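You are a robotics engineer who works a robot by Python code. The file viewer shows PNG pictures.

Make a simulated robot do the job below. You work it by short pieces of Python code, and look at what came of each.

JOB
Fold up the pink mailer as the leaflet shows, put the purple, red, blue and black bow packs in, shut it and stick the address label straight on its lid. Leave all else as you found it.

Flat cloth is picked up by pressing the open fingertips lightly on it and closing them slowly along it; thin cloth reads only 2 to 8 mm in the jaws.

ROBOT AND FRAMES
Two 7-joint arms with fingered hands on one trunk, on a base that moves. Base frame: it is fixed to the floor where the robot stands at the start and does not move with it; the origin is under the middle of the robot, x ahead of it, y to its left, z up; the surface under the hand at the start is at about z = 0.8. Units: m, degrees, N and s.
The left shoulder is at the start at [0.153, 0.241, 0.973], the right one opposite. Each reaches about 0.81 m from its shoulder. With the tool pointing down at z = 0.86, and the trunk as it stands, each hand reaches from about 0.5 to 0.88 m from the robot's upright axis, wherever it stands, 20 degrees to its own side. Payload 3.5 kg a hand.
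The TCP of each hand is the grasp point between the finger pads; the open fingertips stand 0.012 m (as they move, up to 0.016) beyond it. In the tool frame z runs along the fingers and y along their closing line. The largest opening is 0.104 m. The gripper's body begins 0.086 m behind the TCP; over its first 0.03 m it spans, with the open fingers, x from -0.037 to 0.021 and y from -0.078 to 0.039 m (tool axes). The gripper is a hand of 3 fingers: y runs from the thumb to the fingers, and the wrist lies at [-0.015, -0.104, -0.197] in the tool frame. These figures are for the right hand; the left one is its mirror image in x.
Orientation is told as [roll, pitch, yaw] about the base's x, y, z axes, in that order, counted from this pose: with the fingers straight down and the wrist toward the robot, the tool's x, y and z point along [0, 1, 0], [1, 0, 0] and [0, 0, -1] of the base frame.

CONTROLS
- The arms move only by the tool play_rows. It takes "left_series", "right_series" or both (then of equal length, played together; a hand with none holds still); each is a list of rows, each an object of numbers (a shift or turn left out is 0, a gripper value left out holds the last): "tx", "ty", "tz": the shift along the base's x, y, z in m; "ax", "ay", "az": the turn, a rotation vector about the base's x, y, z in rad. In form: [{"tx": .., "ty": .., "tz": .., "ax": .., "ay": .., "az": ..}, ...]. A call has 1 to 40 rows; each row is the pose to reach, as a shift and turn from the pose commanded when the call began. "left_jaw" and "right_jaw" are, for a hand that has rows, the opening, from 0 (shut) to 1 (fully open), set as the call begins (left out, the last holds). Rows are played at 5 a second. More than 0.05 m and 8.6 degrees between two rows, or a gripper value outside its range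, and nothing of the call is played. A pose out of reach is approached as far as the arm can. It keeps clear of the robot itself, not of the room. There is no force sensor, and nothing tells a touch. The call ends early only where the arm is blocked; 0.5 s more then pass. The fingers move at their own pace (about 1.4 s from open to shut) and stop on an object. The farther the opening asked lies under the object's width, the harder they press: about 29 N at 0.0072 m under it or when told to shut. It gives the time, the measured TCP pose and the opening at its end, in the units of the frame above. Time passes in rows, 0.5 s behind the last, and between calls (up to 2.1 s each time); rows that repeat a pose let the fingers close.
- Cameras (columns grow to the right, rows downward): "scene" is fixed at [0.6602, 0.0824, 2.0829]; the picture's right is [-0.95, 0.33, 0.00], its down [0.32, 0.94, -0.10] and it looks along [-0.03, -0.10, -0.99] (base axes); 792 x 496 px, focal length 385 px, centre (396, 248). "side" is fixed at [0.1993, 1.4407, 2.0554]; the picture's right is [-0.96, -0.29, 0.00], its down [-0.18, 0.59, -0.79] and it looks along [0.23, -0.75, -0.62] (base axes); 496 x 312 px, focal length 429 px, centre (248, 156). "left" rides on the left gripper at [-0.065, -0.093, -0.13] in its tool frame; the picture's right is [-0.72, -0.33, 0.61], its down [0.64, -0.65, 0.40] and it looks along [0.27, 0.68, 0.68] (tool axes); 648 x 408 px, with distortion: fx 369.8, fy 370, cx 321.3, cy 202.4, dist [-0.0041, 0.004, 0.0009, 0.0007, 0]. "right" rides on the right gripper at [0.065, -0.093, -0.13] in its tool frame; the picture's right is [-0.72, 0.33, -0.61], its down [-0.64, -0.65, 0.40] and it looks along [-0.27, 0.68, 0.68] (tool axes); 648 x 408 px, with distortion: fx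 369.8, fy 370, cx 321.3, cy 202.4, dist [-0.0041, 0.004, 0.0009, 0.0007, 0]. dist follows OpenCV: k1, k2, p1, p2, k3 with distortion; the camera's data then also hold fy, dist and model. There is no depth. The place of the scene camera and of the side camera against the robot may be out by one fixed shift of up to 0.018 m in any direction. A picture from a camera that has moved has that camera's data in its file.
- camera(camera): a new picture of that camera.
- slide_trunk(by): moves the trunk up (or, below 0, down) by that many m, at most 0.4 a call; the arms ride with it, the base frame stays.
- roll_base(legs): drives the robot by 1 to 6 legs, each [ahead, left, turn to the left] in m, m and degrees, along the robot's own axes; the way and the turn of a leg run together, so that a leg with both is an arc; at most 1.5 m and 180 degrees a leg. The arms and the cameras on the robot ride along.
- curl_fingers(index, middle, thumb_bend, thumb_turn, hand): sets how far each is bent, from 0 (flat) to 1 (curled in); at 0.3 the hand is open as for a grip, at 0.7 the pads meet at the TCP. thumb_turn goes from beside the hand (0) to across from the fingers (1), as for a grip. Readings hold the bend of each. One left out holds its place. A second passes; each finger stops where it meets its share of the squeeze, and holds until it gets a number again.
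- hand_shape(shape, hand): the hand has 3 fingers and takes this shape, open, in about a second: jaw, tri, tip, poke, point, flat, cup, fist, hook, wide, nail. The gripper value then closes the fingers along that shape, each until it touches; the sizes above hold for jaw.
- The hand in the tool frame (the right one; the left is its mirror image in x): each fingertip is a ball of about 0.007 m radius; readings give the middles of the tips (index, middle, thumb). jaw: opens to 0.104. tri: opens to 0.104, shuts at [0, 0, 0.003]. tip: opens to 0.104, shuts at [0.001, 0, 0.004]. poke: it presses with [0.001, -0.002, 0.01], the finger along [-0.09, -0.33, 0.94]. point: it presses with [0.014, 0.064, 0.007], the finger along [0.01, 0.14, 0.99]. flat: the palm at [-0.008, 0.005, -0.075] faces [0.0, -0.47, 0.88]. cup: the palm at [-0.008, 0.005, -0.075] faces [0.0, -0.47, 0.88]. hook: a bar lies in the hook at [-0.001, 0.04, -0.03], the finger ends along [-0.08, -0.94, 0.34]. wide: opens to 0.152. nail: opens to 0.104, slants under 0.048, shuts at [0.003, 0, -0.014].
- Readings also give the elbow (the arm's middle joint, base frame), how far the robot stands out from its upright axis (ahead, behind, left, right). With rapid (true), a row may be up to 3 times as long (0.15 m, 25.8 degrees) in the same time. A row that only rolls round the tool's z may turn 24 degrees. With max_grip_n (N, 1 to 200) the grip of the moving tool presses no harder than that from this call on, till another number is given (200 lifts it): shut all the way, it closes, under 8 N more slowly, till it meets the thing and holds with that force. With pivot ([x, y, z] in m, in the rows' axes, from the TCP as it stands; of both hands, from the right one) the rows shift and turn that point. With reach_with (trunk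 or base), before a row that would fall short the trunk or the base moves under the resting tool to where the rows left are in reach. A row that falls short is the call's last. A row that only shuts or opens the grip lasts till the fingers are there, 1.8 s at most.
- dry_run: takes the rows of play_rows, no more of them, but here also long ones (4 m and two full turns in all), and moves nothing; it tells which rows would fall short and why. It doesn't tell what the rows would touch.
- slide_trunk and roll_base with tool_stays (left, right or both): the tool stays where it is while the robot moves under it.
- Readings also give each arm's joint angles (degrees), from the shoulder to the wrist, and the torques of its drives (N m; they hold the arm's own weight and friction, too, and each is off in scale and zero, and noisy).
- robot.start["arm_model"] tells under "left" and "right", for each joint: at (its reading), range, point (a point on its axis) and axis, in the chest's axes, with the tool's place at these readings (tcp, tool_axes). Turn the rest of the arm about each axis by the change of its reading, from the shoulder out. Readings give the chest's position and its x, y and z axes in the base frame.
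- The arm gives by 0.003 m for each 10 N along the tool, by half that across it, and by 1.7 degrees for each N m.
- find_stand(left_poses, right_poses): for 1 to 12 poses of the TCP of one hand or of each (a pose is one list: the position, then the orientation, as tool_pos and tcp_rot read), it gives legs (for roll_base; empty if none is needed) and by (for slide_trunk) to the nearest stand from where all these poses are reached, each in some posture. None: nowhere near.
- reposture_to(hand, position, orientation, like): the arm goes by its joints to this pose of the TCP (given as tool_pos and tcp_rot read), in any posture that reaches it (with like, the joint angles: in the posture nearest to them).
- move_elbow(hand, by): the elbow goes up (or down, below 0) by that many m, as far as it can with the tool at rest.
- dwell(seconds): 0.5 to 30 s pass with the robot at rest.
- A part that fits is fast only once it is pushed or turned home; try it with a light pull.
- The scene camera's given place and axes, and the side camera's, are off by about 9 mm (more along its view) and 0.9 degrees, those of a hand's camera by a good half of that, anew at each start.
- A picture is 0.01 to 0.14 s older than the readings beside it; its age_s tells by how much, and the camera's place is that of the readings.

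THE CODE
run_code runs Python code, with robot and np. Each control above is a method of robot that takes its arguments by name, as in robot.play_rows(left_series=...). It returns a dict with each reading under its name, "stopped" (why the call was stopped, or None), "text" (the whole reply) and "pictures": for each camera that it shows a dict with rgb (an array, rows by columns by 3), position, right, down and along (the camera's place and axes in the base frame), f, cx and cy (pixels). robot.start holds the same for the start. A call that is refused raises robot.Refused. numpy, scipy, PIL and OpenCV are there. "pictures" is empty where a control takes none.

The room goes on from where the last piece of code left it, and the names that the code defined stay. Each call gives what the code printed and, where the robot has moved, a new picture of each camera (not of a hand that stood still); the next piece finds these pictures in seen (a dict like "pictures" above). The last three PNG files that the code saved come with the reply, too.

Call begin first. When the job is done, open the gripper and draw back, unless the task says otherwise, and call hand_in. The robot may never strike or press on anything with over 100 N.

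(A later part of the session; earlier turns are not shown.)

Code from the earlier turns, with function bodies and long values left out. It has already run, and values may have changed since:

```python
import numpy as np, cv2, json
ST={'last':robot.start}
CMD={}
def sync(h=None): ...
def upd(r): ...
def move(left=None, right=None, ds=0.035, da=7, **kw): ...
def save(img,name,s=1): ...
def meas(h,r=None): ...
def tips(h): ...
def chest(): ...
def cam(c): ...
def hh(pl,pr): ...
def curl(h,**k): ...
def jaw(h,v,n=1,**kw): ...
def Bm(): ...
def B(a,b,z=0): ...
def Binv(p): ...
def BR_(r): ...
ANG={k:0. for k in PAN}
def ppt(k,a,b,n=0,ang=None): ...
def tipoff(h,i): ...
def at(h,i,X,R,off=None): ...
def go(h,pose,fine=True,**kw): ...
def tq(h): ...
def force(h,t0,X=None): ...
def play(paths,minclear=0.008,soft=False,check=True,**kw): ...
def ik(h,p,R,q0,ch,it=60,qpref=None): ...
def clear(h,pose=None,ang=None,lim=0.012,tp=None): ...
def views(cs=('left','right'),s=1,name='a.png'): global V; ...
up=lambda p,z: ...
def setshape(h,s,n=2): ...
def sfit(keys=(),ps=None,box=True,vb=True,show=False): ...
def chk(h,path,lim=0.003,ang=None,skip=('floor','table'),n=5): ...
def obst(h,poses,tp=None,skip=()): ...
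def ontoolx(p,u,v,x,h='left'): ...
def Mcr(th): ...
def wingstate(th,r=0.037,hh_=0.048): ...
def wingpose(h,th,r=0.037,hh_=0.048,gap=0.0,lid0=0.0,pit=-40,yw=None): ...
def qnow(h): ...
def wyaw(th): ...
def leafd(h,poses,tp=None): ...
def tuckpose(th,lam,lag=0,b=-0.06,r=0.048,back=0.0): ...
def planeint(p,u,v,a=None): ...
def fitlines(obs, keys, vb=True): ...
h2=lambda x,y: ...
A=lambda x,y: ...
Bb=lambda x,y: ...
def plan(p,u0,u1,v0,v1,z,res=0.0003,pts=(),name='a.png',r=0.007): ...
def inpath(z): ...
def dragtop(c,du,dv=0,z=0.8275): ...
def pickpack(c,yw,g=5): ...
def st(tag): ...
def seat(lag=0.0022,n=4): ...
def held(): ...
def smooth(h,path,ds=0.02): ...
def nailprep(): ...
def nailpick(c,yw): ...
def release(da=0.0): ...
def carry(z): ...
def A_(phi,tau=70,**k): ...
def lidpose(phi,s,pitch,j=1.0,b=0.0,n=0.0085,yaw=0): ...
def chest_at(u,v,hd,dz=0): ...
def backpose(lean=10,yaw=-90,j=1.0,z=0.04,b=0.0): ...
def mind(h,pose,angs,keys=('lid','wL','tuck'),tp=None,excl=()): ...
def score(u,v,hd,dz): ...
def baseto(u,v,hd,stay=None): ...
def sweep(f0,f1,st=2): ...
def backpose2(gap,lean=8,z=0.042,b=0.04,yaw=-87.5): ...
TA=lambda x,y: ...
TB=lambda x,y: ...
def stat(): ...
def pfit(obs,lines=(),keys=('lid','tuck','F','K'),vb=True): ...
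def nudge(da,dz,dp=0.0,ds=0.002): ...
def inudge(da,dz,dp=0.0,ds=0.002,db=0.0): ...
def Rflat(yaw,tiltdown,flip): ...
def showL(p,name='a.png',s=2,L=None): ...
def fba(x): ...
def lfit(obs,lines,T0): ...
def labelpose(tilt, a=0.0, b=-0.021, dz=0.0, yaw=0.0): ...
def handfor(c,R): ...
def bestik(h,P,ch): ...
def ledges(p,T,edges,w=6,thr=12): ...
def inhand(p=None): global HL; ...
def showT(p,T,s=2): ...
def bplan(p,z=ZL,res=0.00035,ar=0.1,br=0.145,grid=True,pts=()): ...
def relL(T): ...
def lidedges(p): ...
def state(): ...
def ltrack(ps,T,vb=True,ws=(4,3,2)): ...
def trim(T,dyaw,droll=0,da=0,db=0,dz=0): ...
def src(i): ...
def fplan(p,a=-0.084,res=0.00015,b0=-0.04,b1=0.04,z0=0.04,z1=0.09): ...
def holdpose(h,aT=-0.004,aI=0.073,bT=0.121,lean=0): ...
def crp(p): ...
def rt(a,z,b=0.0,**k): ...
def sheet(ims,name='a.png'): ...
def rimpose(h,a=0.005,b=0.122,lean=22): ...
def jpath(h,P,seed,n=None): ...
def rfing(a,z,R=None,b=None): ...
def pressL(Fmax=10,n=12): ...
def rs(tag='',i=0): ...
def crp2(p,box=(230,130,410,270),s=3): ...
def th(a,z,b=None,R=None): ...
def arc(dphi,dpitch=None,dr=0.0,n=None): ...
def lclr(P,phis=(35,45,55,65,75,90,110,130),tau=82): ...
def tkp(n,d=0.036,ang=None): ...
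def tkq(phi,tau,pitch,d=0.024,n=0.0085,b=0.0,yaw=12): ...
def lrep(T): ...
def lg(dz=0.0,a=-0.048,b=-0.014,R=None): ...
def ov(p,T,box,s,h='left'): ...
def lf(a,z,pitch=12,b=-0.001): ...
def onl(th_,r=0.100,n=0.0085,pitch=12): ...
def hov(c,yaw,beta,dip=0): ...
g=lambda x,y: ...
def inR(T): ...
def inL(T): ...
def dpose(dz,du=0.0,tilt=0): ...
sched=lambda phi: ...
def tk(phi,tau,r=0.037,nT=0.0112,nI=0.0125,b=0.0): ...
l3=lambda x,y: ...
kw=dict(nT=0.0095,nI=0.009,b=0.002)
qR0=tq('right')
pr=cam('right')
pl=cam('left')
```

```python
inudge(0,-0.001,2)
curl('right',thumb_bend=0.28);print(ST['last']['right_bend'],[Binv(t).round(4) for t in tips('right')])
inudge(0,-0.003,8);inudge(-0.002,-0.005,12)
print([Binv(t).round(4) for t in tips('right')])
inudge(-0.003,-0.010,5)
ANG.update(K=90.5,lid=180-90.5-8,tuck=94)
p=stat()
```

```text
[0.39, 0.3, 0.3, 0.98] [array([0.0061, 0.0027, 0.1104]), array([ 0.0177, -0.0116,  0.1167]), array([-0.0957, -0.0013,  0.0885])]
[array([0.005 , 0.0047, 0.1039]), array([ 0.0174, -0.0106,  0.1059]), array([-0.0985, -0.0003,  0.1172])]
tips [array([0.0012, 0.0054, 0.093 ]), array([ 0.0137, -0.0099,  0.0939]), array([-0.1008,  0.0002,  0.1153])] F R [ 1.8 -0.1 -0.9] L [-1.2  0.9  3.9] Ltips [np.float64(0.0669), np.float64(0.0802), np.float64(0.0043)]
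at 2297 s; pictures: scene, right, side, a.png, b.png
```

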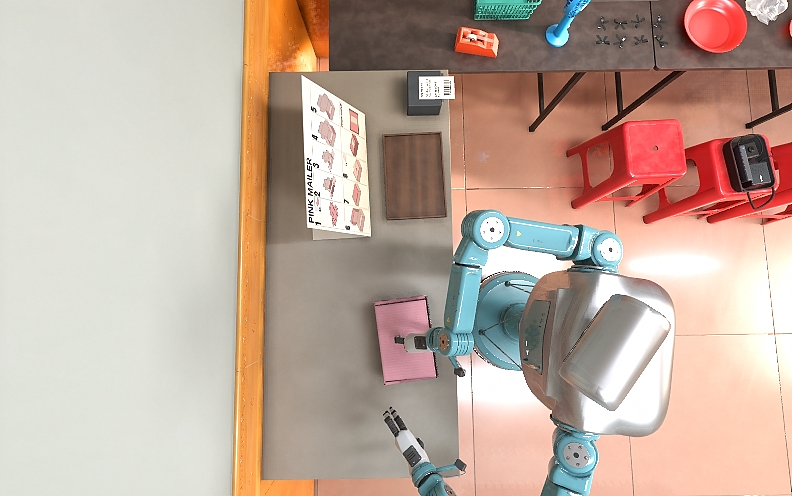

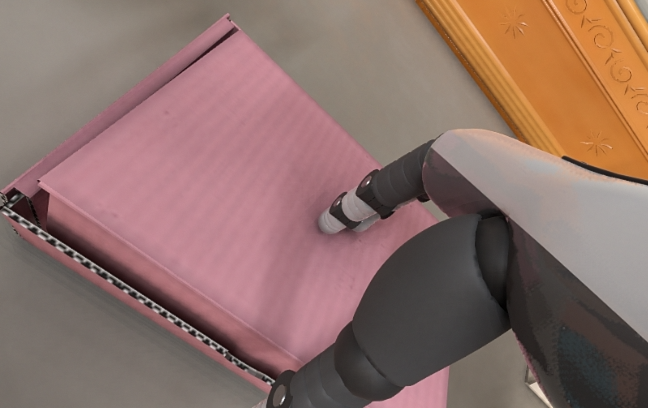

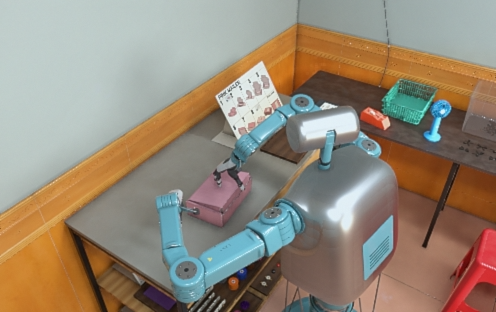

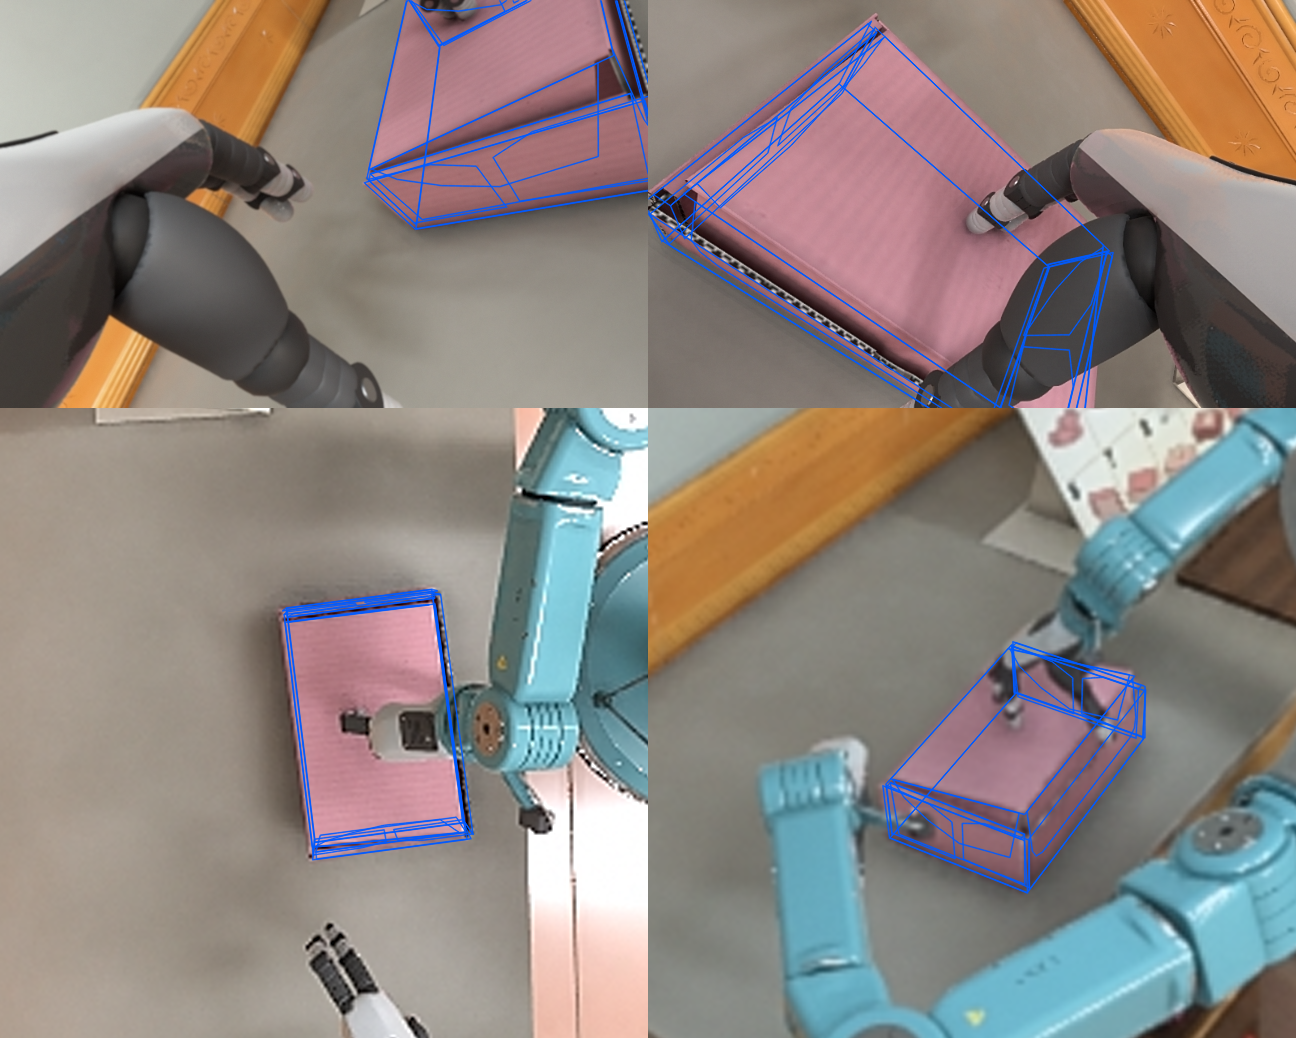

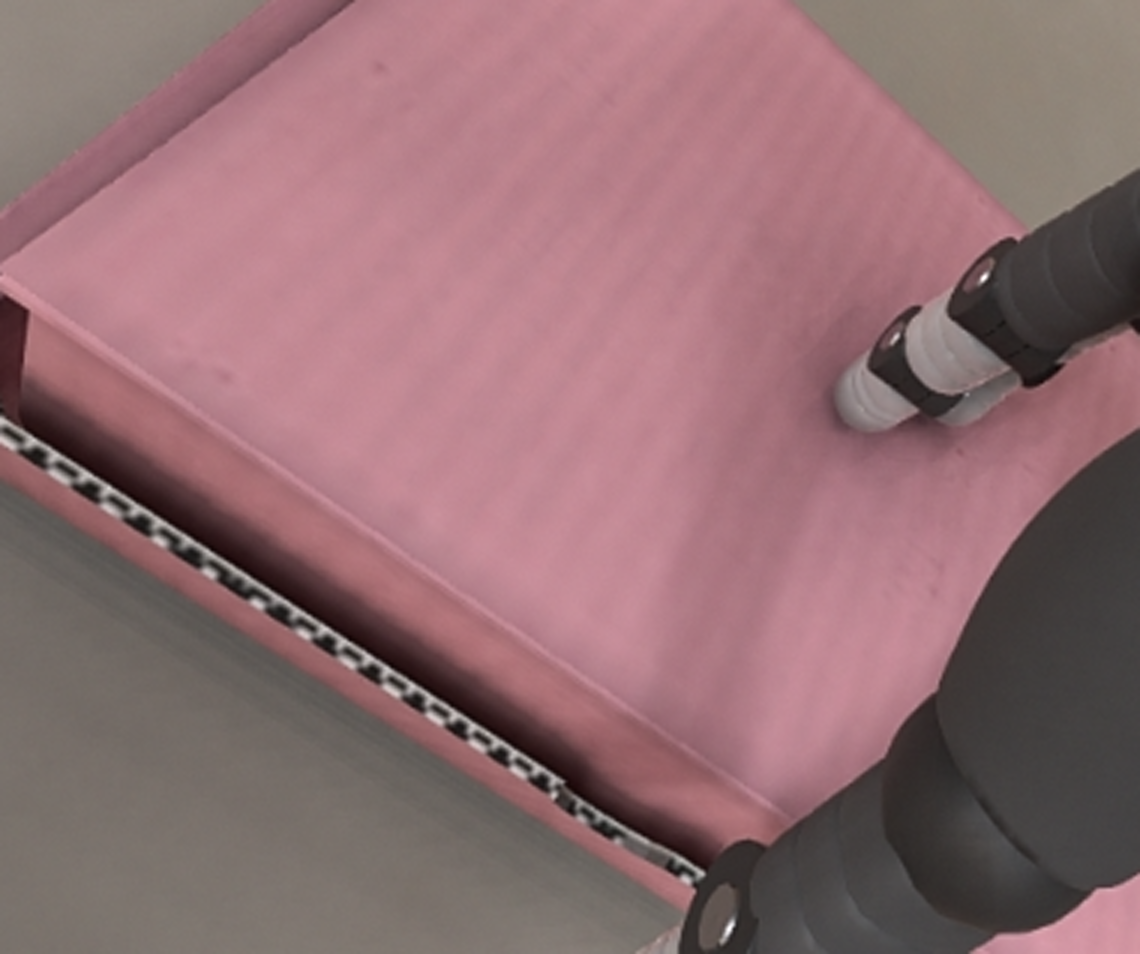

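```python
qR0=tq('right')
for k in range(10):
    inudge(-0.0002,-0.0022,0.3)
    F=force('right',qR0,tips('right')[0]);print(k,[Binv(t).round(4) for t in tips('right')[:2]],F.round(1),(meas('right')[0]-CMD['right'][0]).round(4))
    if F[2]>7: break
pa=cam('left');upd(robot.dwell(seconds=1))
inudge(0,0.014,0,ds=0.0015);inudge(0,0.02,0,ds=0.003);upd(robot.dwell(seconds=2))
ANG.update(lid=180-ANG['K']-0.5,tuck=92)
p=stat();save(np.hstack([pa['rgb'][:260,320:],cam('left')['rgb'][:260,320:]]),'c.png',2.5)
```

```text
0 [array([0.0018, 0.0047, 0.0905]), array([ 0.0143, -0.0106,  0.0914])] [-0.3 -0.1  0. ] [-0.0003  0.0006  0.0016]
1 [array([0.0003, 0.0041, 0.09  ]), array([ 0.0147, -0.0111,  0.0889])] [ 0.4  0.  -0.7] [0.0003 0.     0.0014]
2 [array([-0.0012,  0.0057,  0.0863]), array([ 0.0137, -0.0093,  0.0862])] [ 0.3 -0.1 -0.6] [-0.0007  0.0015  0.001 ]
3 [array([-0.0004,  0.004 ,  0.0852]), array([ 0.0146, -0.0111,  0.0852])] [ 0.3 -0.2 -0.5] [0.0006 0.     0.0021]
4 [array([-0.0015,  0.0048,  0.0834]), array([ 0.0135, -0.0103,  0.0832])] [-0.1 -0.1 -0.3] [-0.0004  0.0006  0.0024]
5 [array([-0.0011,  0.0049,  0.0807]), array([ 0.0139, -0.0101,  0.0804])] [-0.5 -0.2  0.9] [0.0002 0.0007 0.002 ]
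6 [array([-0.0008,  0.0049,  0.0807]), array([ 0.0145, -0.0105,  0.08  ])] [-0.6 -1.   3. ] [0.0006 0.0009 0.0038]
7 [array([-0.0008,  0.0041,  0.0805]), array([ 0.0144, -0.011 ,  0.0813])] [-0.9 -0.6  6.6] [0.0007 0.0001 0.0056]
8 [array([-0.0009,  0.0042,  0.0803]), array([ 0.0144, -0.011 ,  0.0812])] [-1.4 -1.5 10.2] [0.0008 0.0003 0.0075]
tips [array([-0.0011,  0.0032,  0.1067]), array([ 0.0151, -0.0124,  0.1059]), array([-0.1012, -0.0018,  0.1345])] F R [-0.4  0.5 -4.6] L [-1.1  0.5  3.4] Ltips [np.float64(0.0682), np.float64(0.0815), np.float64(0.0057)]
at 2308 s; pictures: scene, right, side, a.png, b.png, c.png
```

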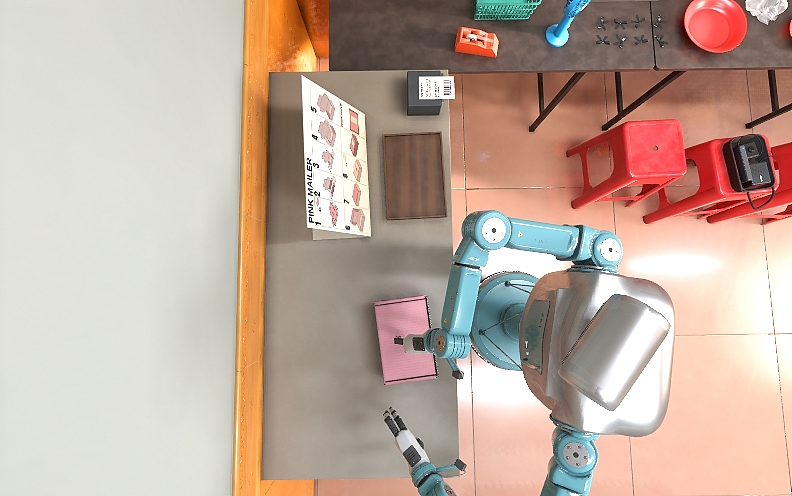

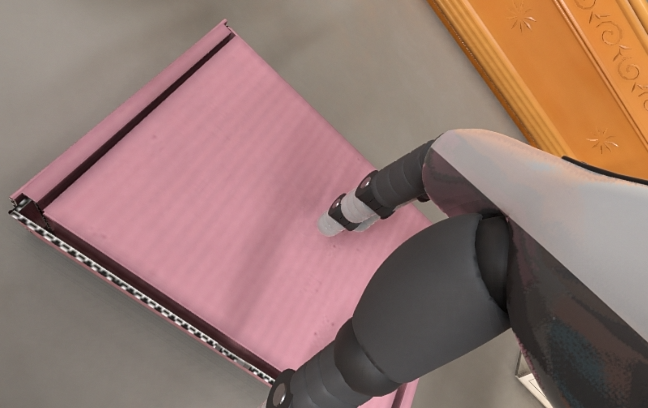

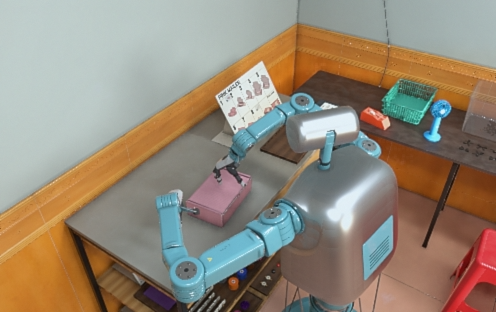

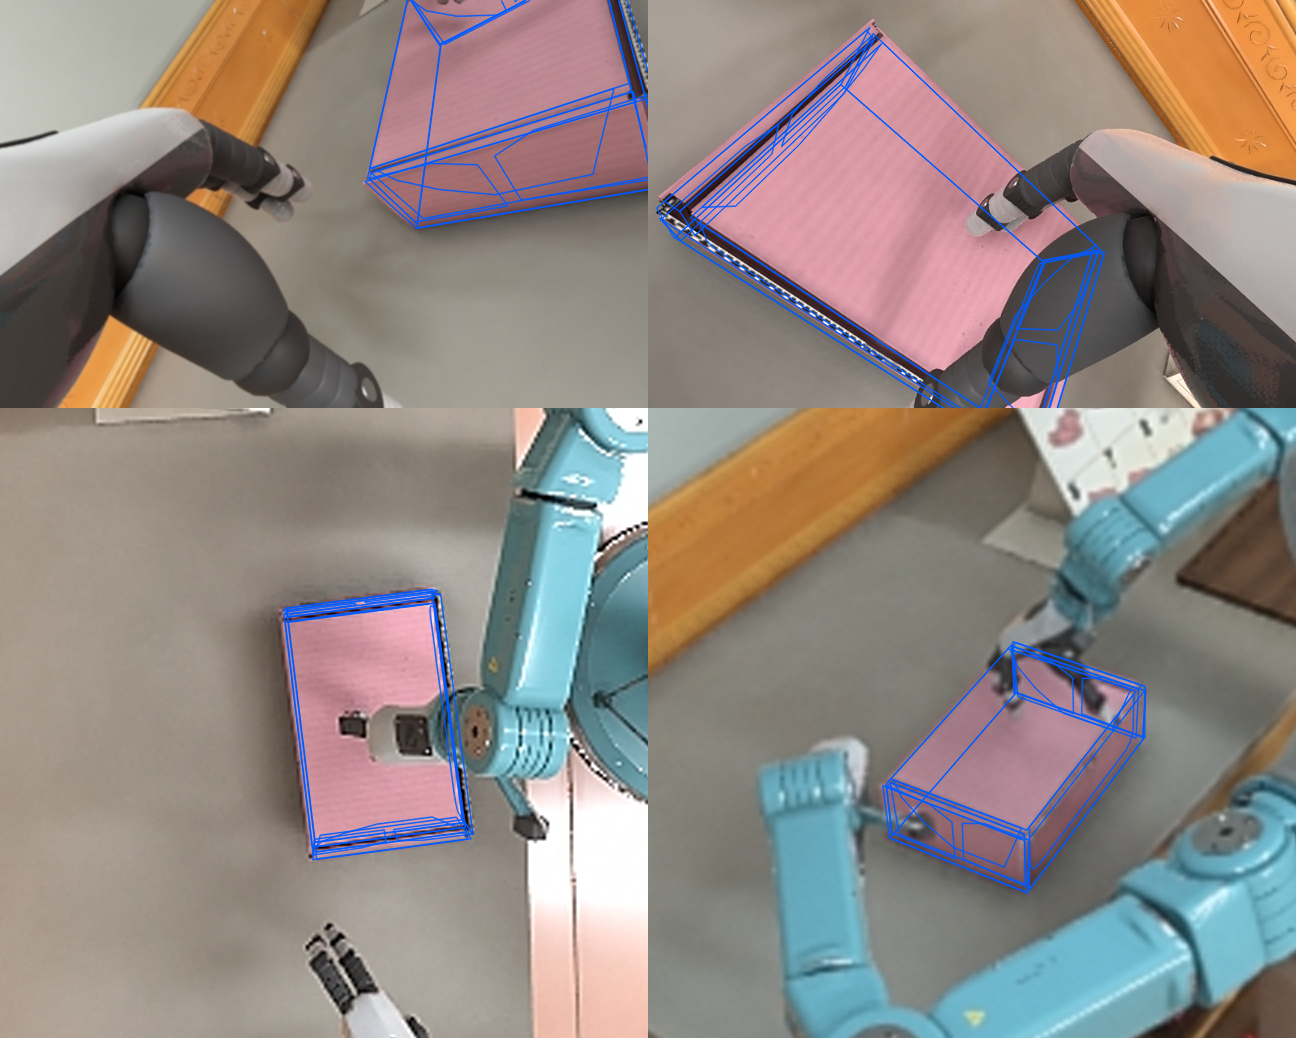

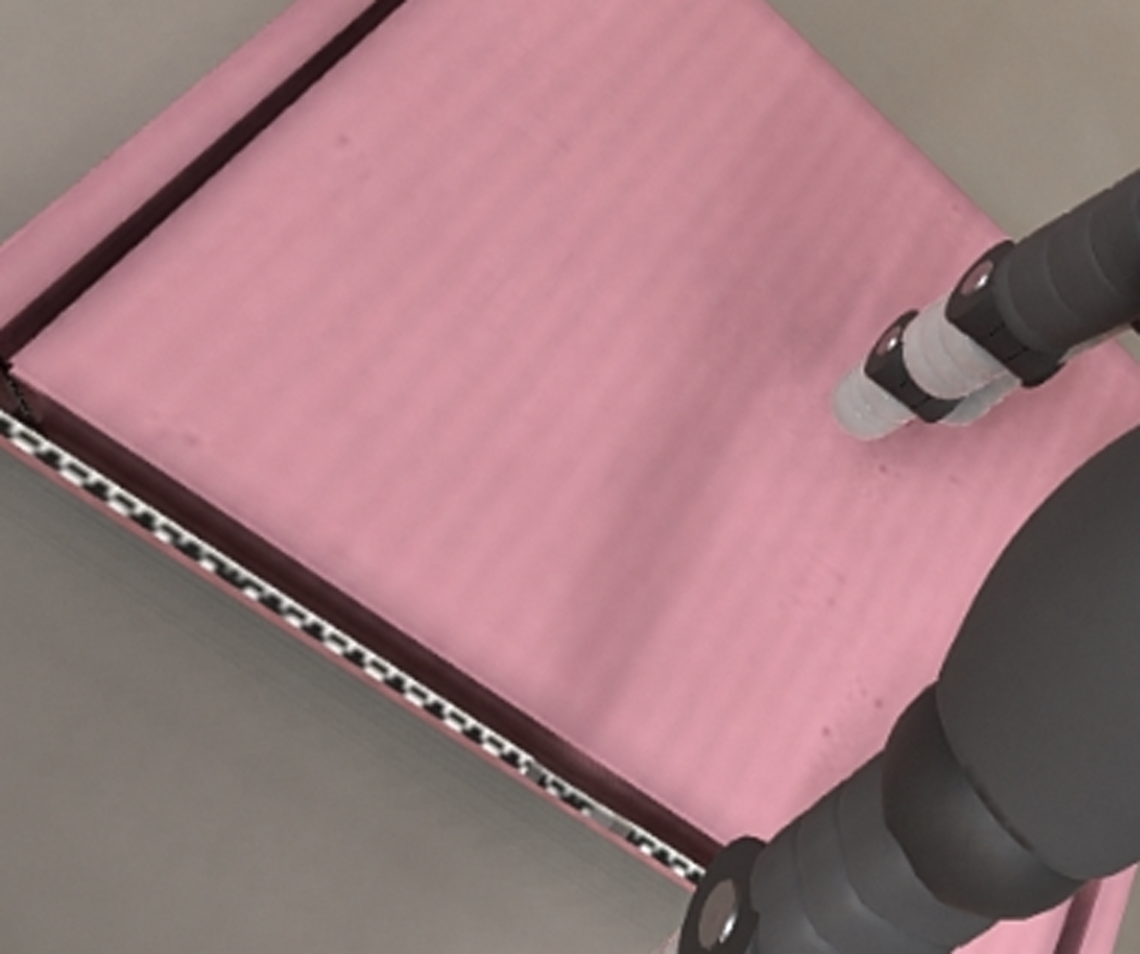

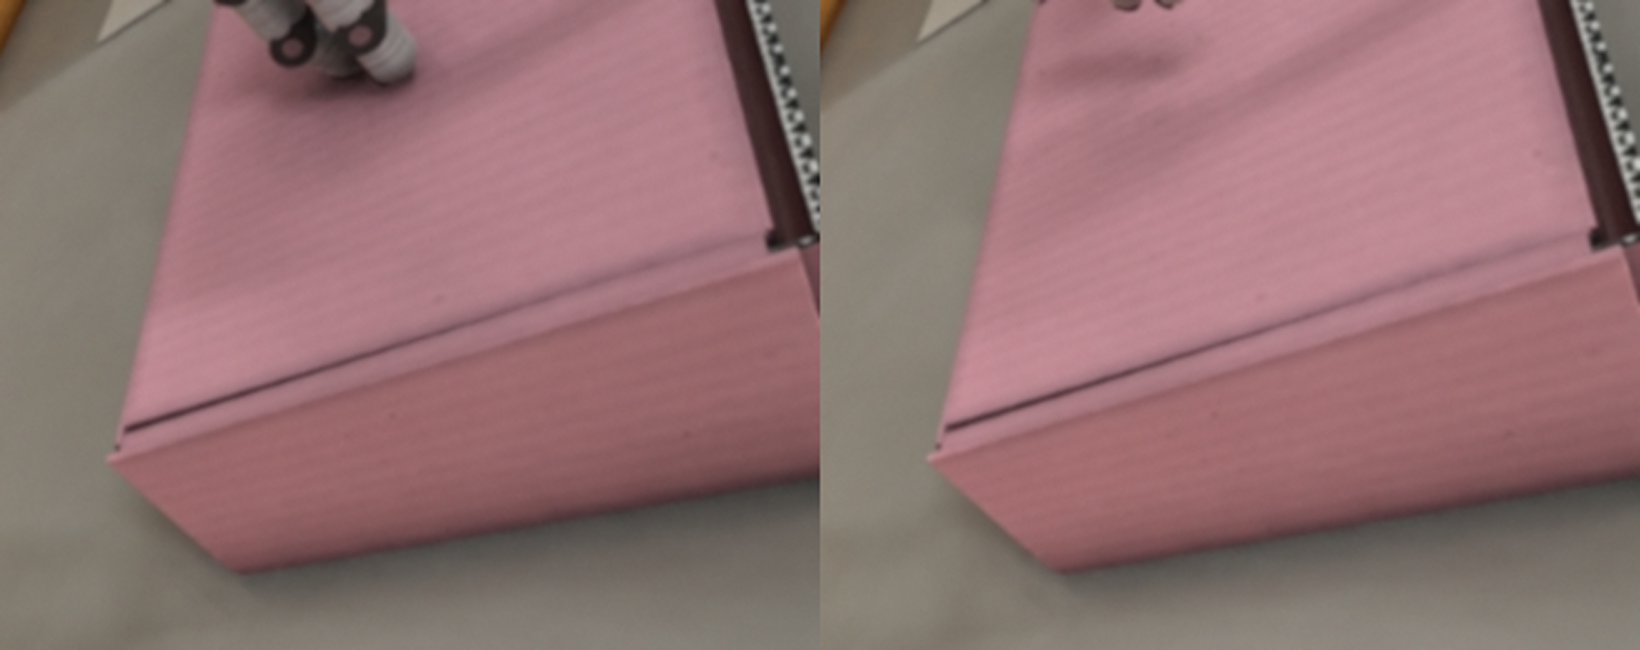

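```python
move(right=[up(CMD['right'],0.03),(B(-0.11,-0.04,0.15),BR_([0,-20,0]))])
setshape('right','jaw');jaw('right',0.0,n=8,max_grip_n=14)
setshape('left','jaw');tpL=np.array(ST['last']['left_fingertips'])
Pb=backpose2(0.012,z=0.052,b=0.01)
lp=[(B(0.10,0.22,0.12),backpose2(0)[1]),(Pb[0]+Bm()@[0.015,0.1,0.07],Pb[1]),(Pb[0]+Bm()@[0.012,0,0.05],Pb[1]),Pb]
Rfw=BR_([0,-40,0]);offI=tipoff('right',0)
def fw(a,z=0.06,b=-0.01): return at('right',0,B(a,b,z),Rfw,offI)
rp=[fw(-0.115,0.10),fw(-0.10)]
print(chk('left',lp,lim=0.008),chk('right',rp,lim=0.008),hh(Pb,fw(-0.09)),[Binv(Pb[0]+Pb[1]@t).round(4) for t in tpL],obst('right',rp))
q=qnow('right')
for P in rp+[fw(-0.085)]:
    q,e=ik('right',*P,q,chest(),it=30);print(q.round(0),round(e,1))
```

```text
right jaw [0.3, 0.3, 0.34, 0.98] [[0.0063, 0.0591, 0.0031], [-0.0115, 0.0593, 0.0039], [0.0, -0.0606, 0.0005]]
left jaw [0.3, 0.3, 0.33, 0.97] [[-0.0059, 0.0597, 0.0031], [0.0108, 0.0588, 0.004], [-0.0004, -0.0597, 0.0016]]
left contacts {} | every row is in reach
right contacts {} | right hand would fall short: row 1, 2 (row 1: the arm would meet the robot's body; short by 0.03 m and 11.0 degrees; the last pose is in reach with the trunk moved by 0.05 m; with reach_with the robot looks for a place from which 
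True False 0.16993544376523662 [array([ 0.1026, -0.0498,  0.0513]), array([ 0.1189, -0.0481,  0.0481]), array([0.1031, 0.0698, 0.0527])] {'tray': 0.302, 'leaf': 0.335, 'block': 0.63}
[ 118.   -6. -127.  139.   16. -112.  138.] 0.0
[ 101.    2. -126.  132.   -1. -111.  123.] 0.0
[  94.    8. -119.  130.   -8. -107.  112.] 0.0
at 2318 s; pictures: scene, right, side
```

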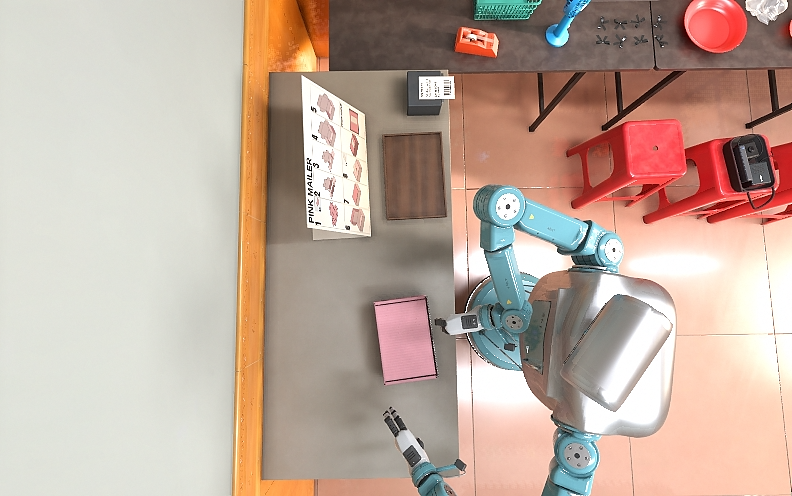

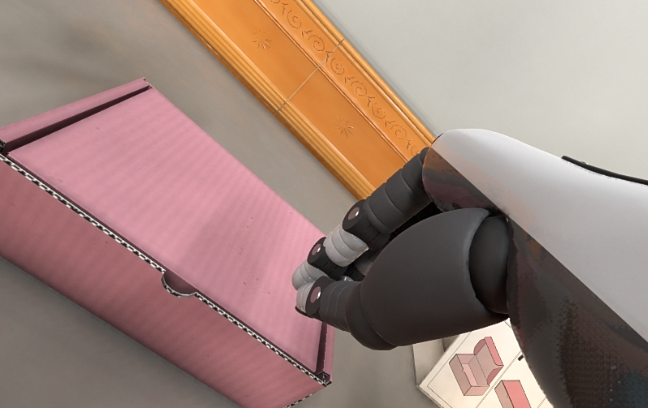

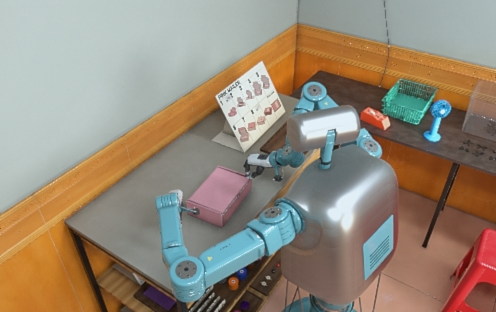

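```python
baseto(0.0,0.45,-8.9)
Rfw=BR_([0,-28,30])
rp=[fw(-0.115,0.10),fw(-0.10)]
ok=chk('left',lp,lim=0.008) and chk('right',rp+[fw(-0.088)],lim=0.004);print(ok)
if ok:
    move(left=lp[:3]);go('left',[Pb,backpose2(0.001,z=0.052,b=0.01)],ds=0.012);sync('left');qL0=tq('left')
    go('right',rp,ds=0.015);sync('right');qR0=tq('right')
    print([Binv(t).round(4) for t in tips('right')],[Binv(t).round(4) for t in tips('left')],clear('right',None,None,0.02));views()
```

```text
base [-0.0014  0.4506] -8.8 []
left contacts {} | every row is in reach
right contacts {(1, 'F-mid'): 4.0, (2, 'F-mid'): -8.0, (2, 'lid-mid'): -1.0, (2, 'tuck-mid'): -1.0} | every row is in reach
True
[array([-0.0998, -0.0104,  0.0613]), array([-0.0935, -0.0255,  0.0621]), array([-0.1027, -0.0201,  0.0607])] [array([ 0.0913, -0.05  ,  0.0512]), array([ 0.1077, -0.0483,  0.048 ]), array([0.0917, 0.0695, 0.0526])] ['F-mid19 3', 'lid-mid18 10', 'tuck-mid19 10']
at 2326 s; pictures: scene, right, left, side, a.png
```

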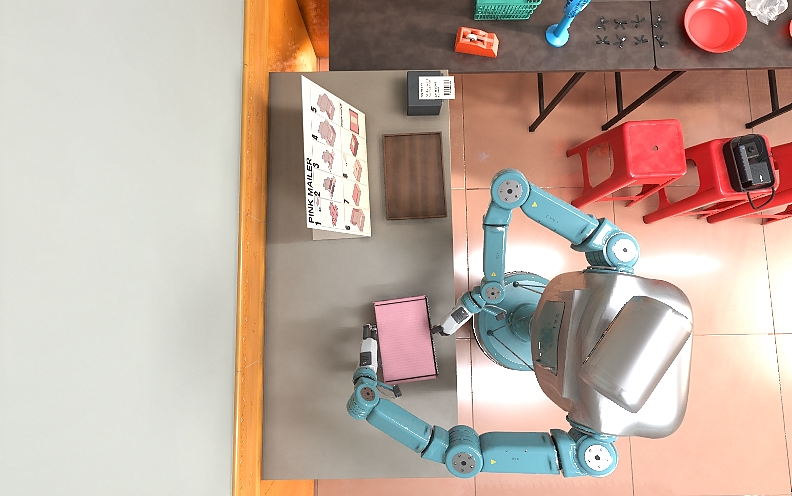

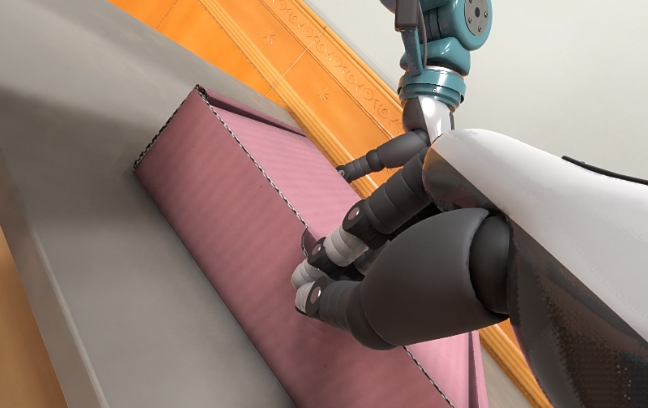

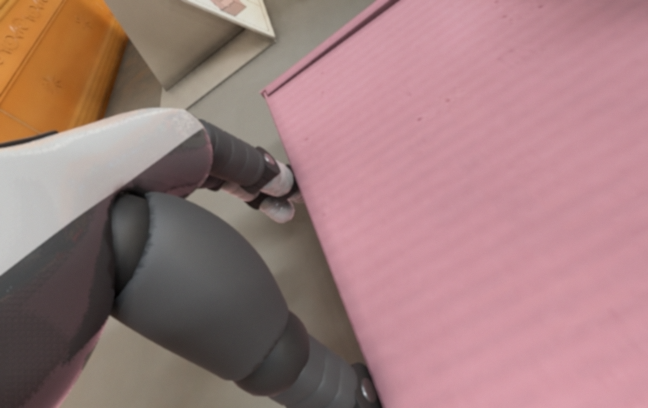

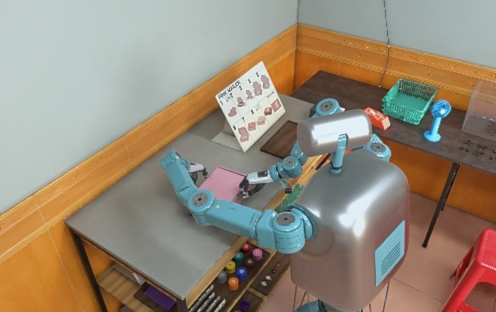

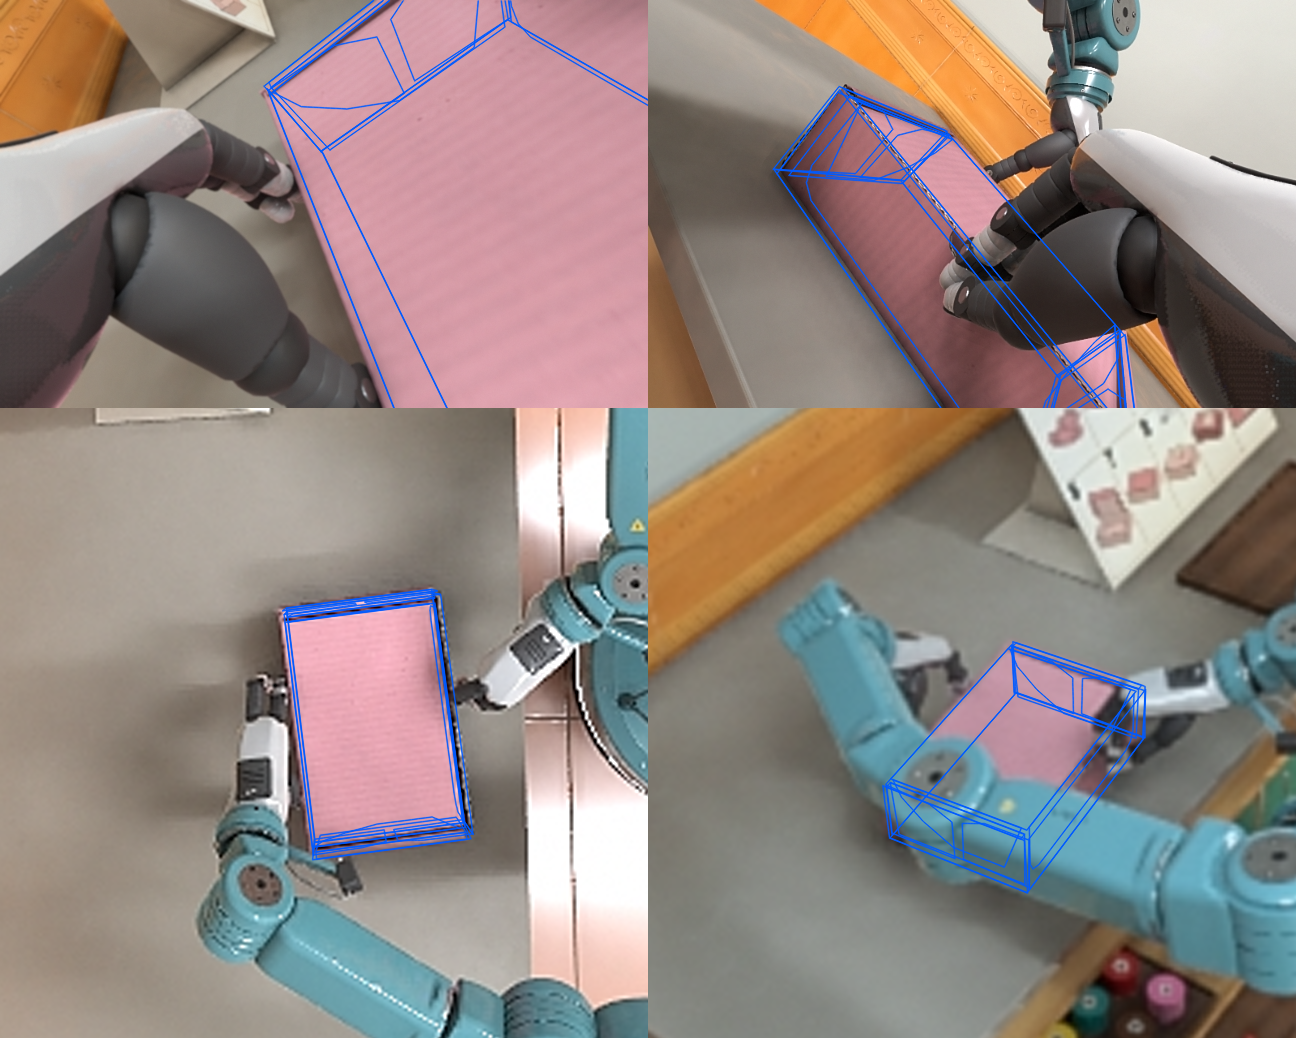

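```python
bx=(160,60,260,140);ims=[crp2(cam('right'),bx,6)]
for k in range(12):
    move(right=(CMD['right'][0]+Bm()@[0.0015,0,0],None));F=Bm().T@force('right',qR0,tips('right')[1]);FL=Bm().T@force('left',qL0);print(Binv(tips('right')[1]).round(4),F.round(1),FL.round(1))
    if F[0]<-5: break
ims.append(crp2(cam('right'),bx,6))
move(right=(CMD['right'][0]+Bm()@[-0.0015*(k+1),0,0],None),ds=0.003);ims.append(crp2(cam('right'),bx,6))
save(np.hstack(ims),'b.png')
```

```text
[-0.093  -0.0256  0.0622] [ 0.9  2.3 -1.3] [ 0.8 -0.3 -0.4]
[-0.0903 -0.0244  0.0624] [ 1.4  2.1 -1. ] [ 1.1 -0.7 -1.2]
[-0.0897 -0.0254  0.0637] [ 0.6  2.2 -0.5] [ 1.5 -0.2 -0.9]
[-0.0875 -0.0251  0.0636] [-0.4  1.1  1. ] [ 2.1  0.3 -1.2]
[-0.0877 -0.0258  0.0649] [0.5 2.8 0.4] [ 2.3 -0.4 -0.2]
[-0.0886 -0.0252  0.0642] [-2.1  2.   2.3] [ 3.3 -0.4 -0.6]
[-0.0869 -0.0246  0.064 ] [-4.4  1.3  3.6] [ 3.5 -0.6 -1.2]
[-0.0874 -0.0251  0.0638] [-5.   1.3  4. ] [ 4.4  0.  -1.6]
at 2333 s; pictures: scene, right, left, side, b.png
```

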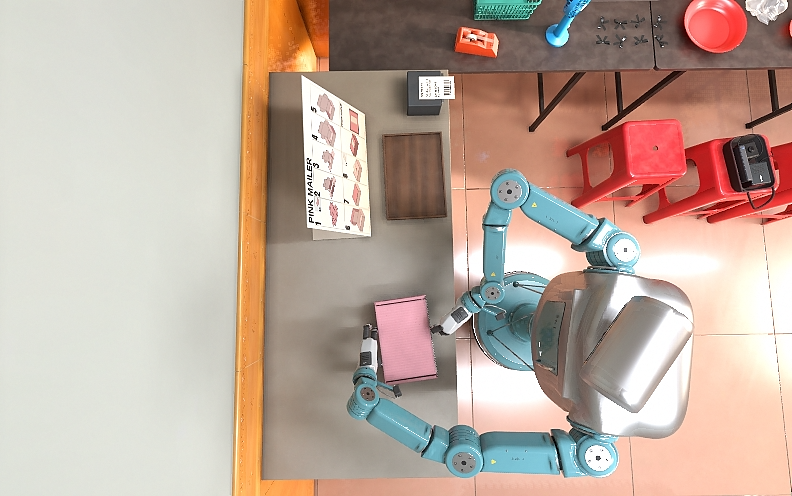

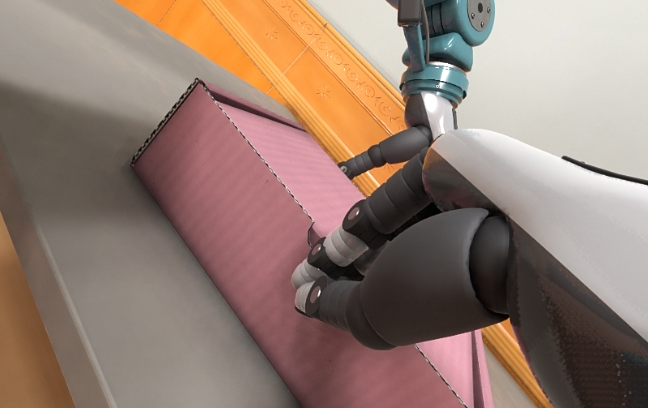

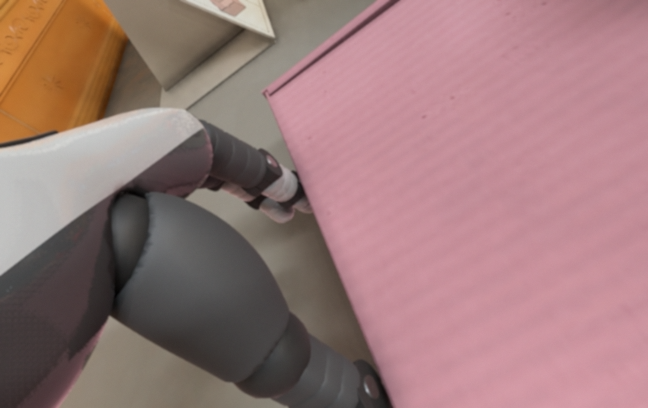

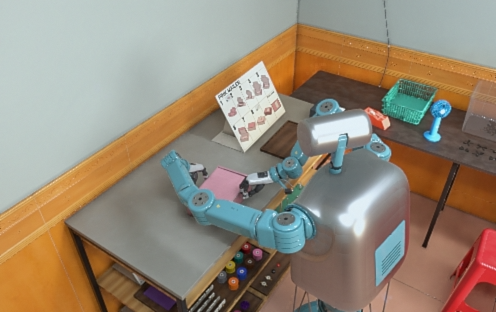

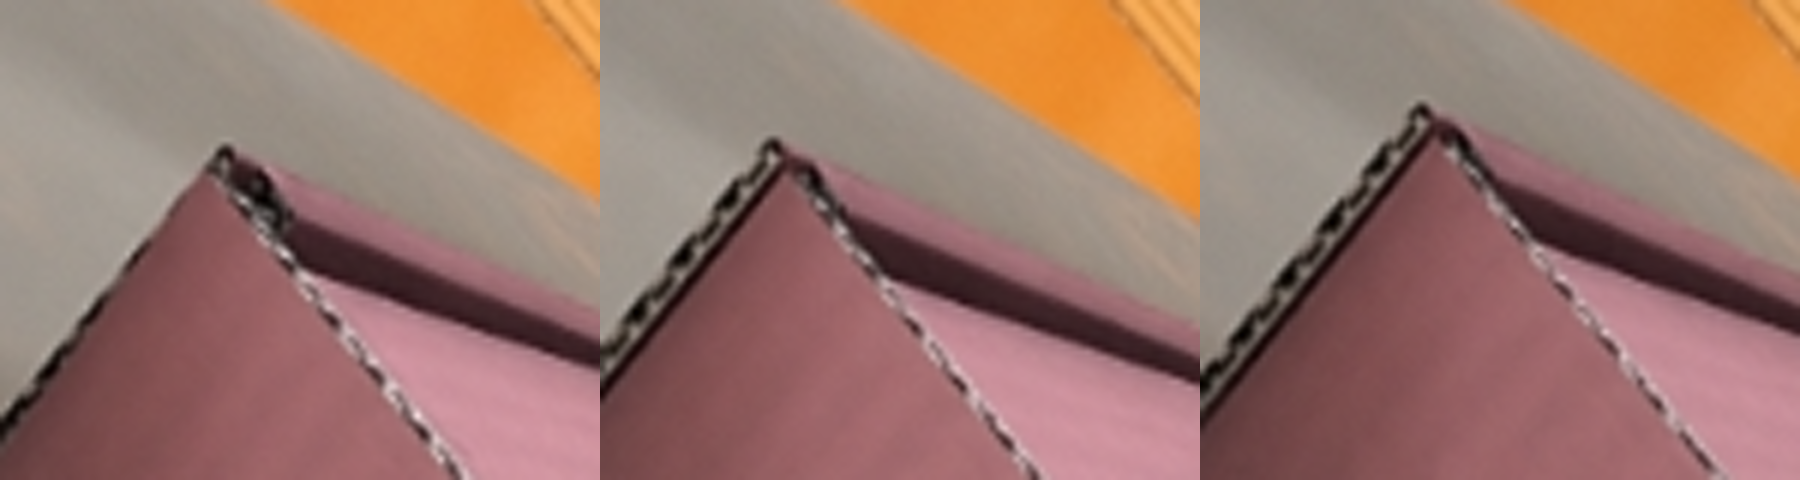

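```python
Pl=CMD['left']
move(left=[(Pl[0]+Bm()@[0.012,0,0.0],None),(Pl[0]+Bm()@[0.018,0,0.08],None)],right=[(CMD['right'][0]+Bm()@[-0.012,0,0],None),(CMD['right'][0]+Bm()@[-0.015,0,0.07],None)],ds=0.012)
lp=[(B(0.10,0.20,0.14),Pl[1]),(B(0.0,0.15,0.15),BR_([0,-5,-40]))]
rp=[(B(-0.06,-0.10,0.19),BR_([0,-3,8]))]
assert chk('left',lp,lim=0.02) and chk('right',rp,lim=0.02)
move(left=lp,right=rp);jaw('right',1.0,n=3)
ANG.update(F=90,K=90,lid=90,tuck=92);sfit([])
pl=cam('left');pr=cam('right');views();save(np.hstack([bplan(pl),bplan(pr)]),'c.png');save(np.hstack([pl['rgb'],pr['rgb']]),'b.png',1.5)
```

```text
left contacts {} | every row is in reach
right contacts {} | every row is in reach
fit [0.5769 0.4451 0.8015] 9.18 {}
at 2346 s; pictures: scene, right, left, side, a.png, c.png, b.png
```

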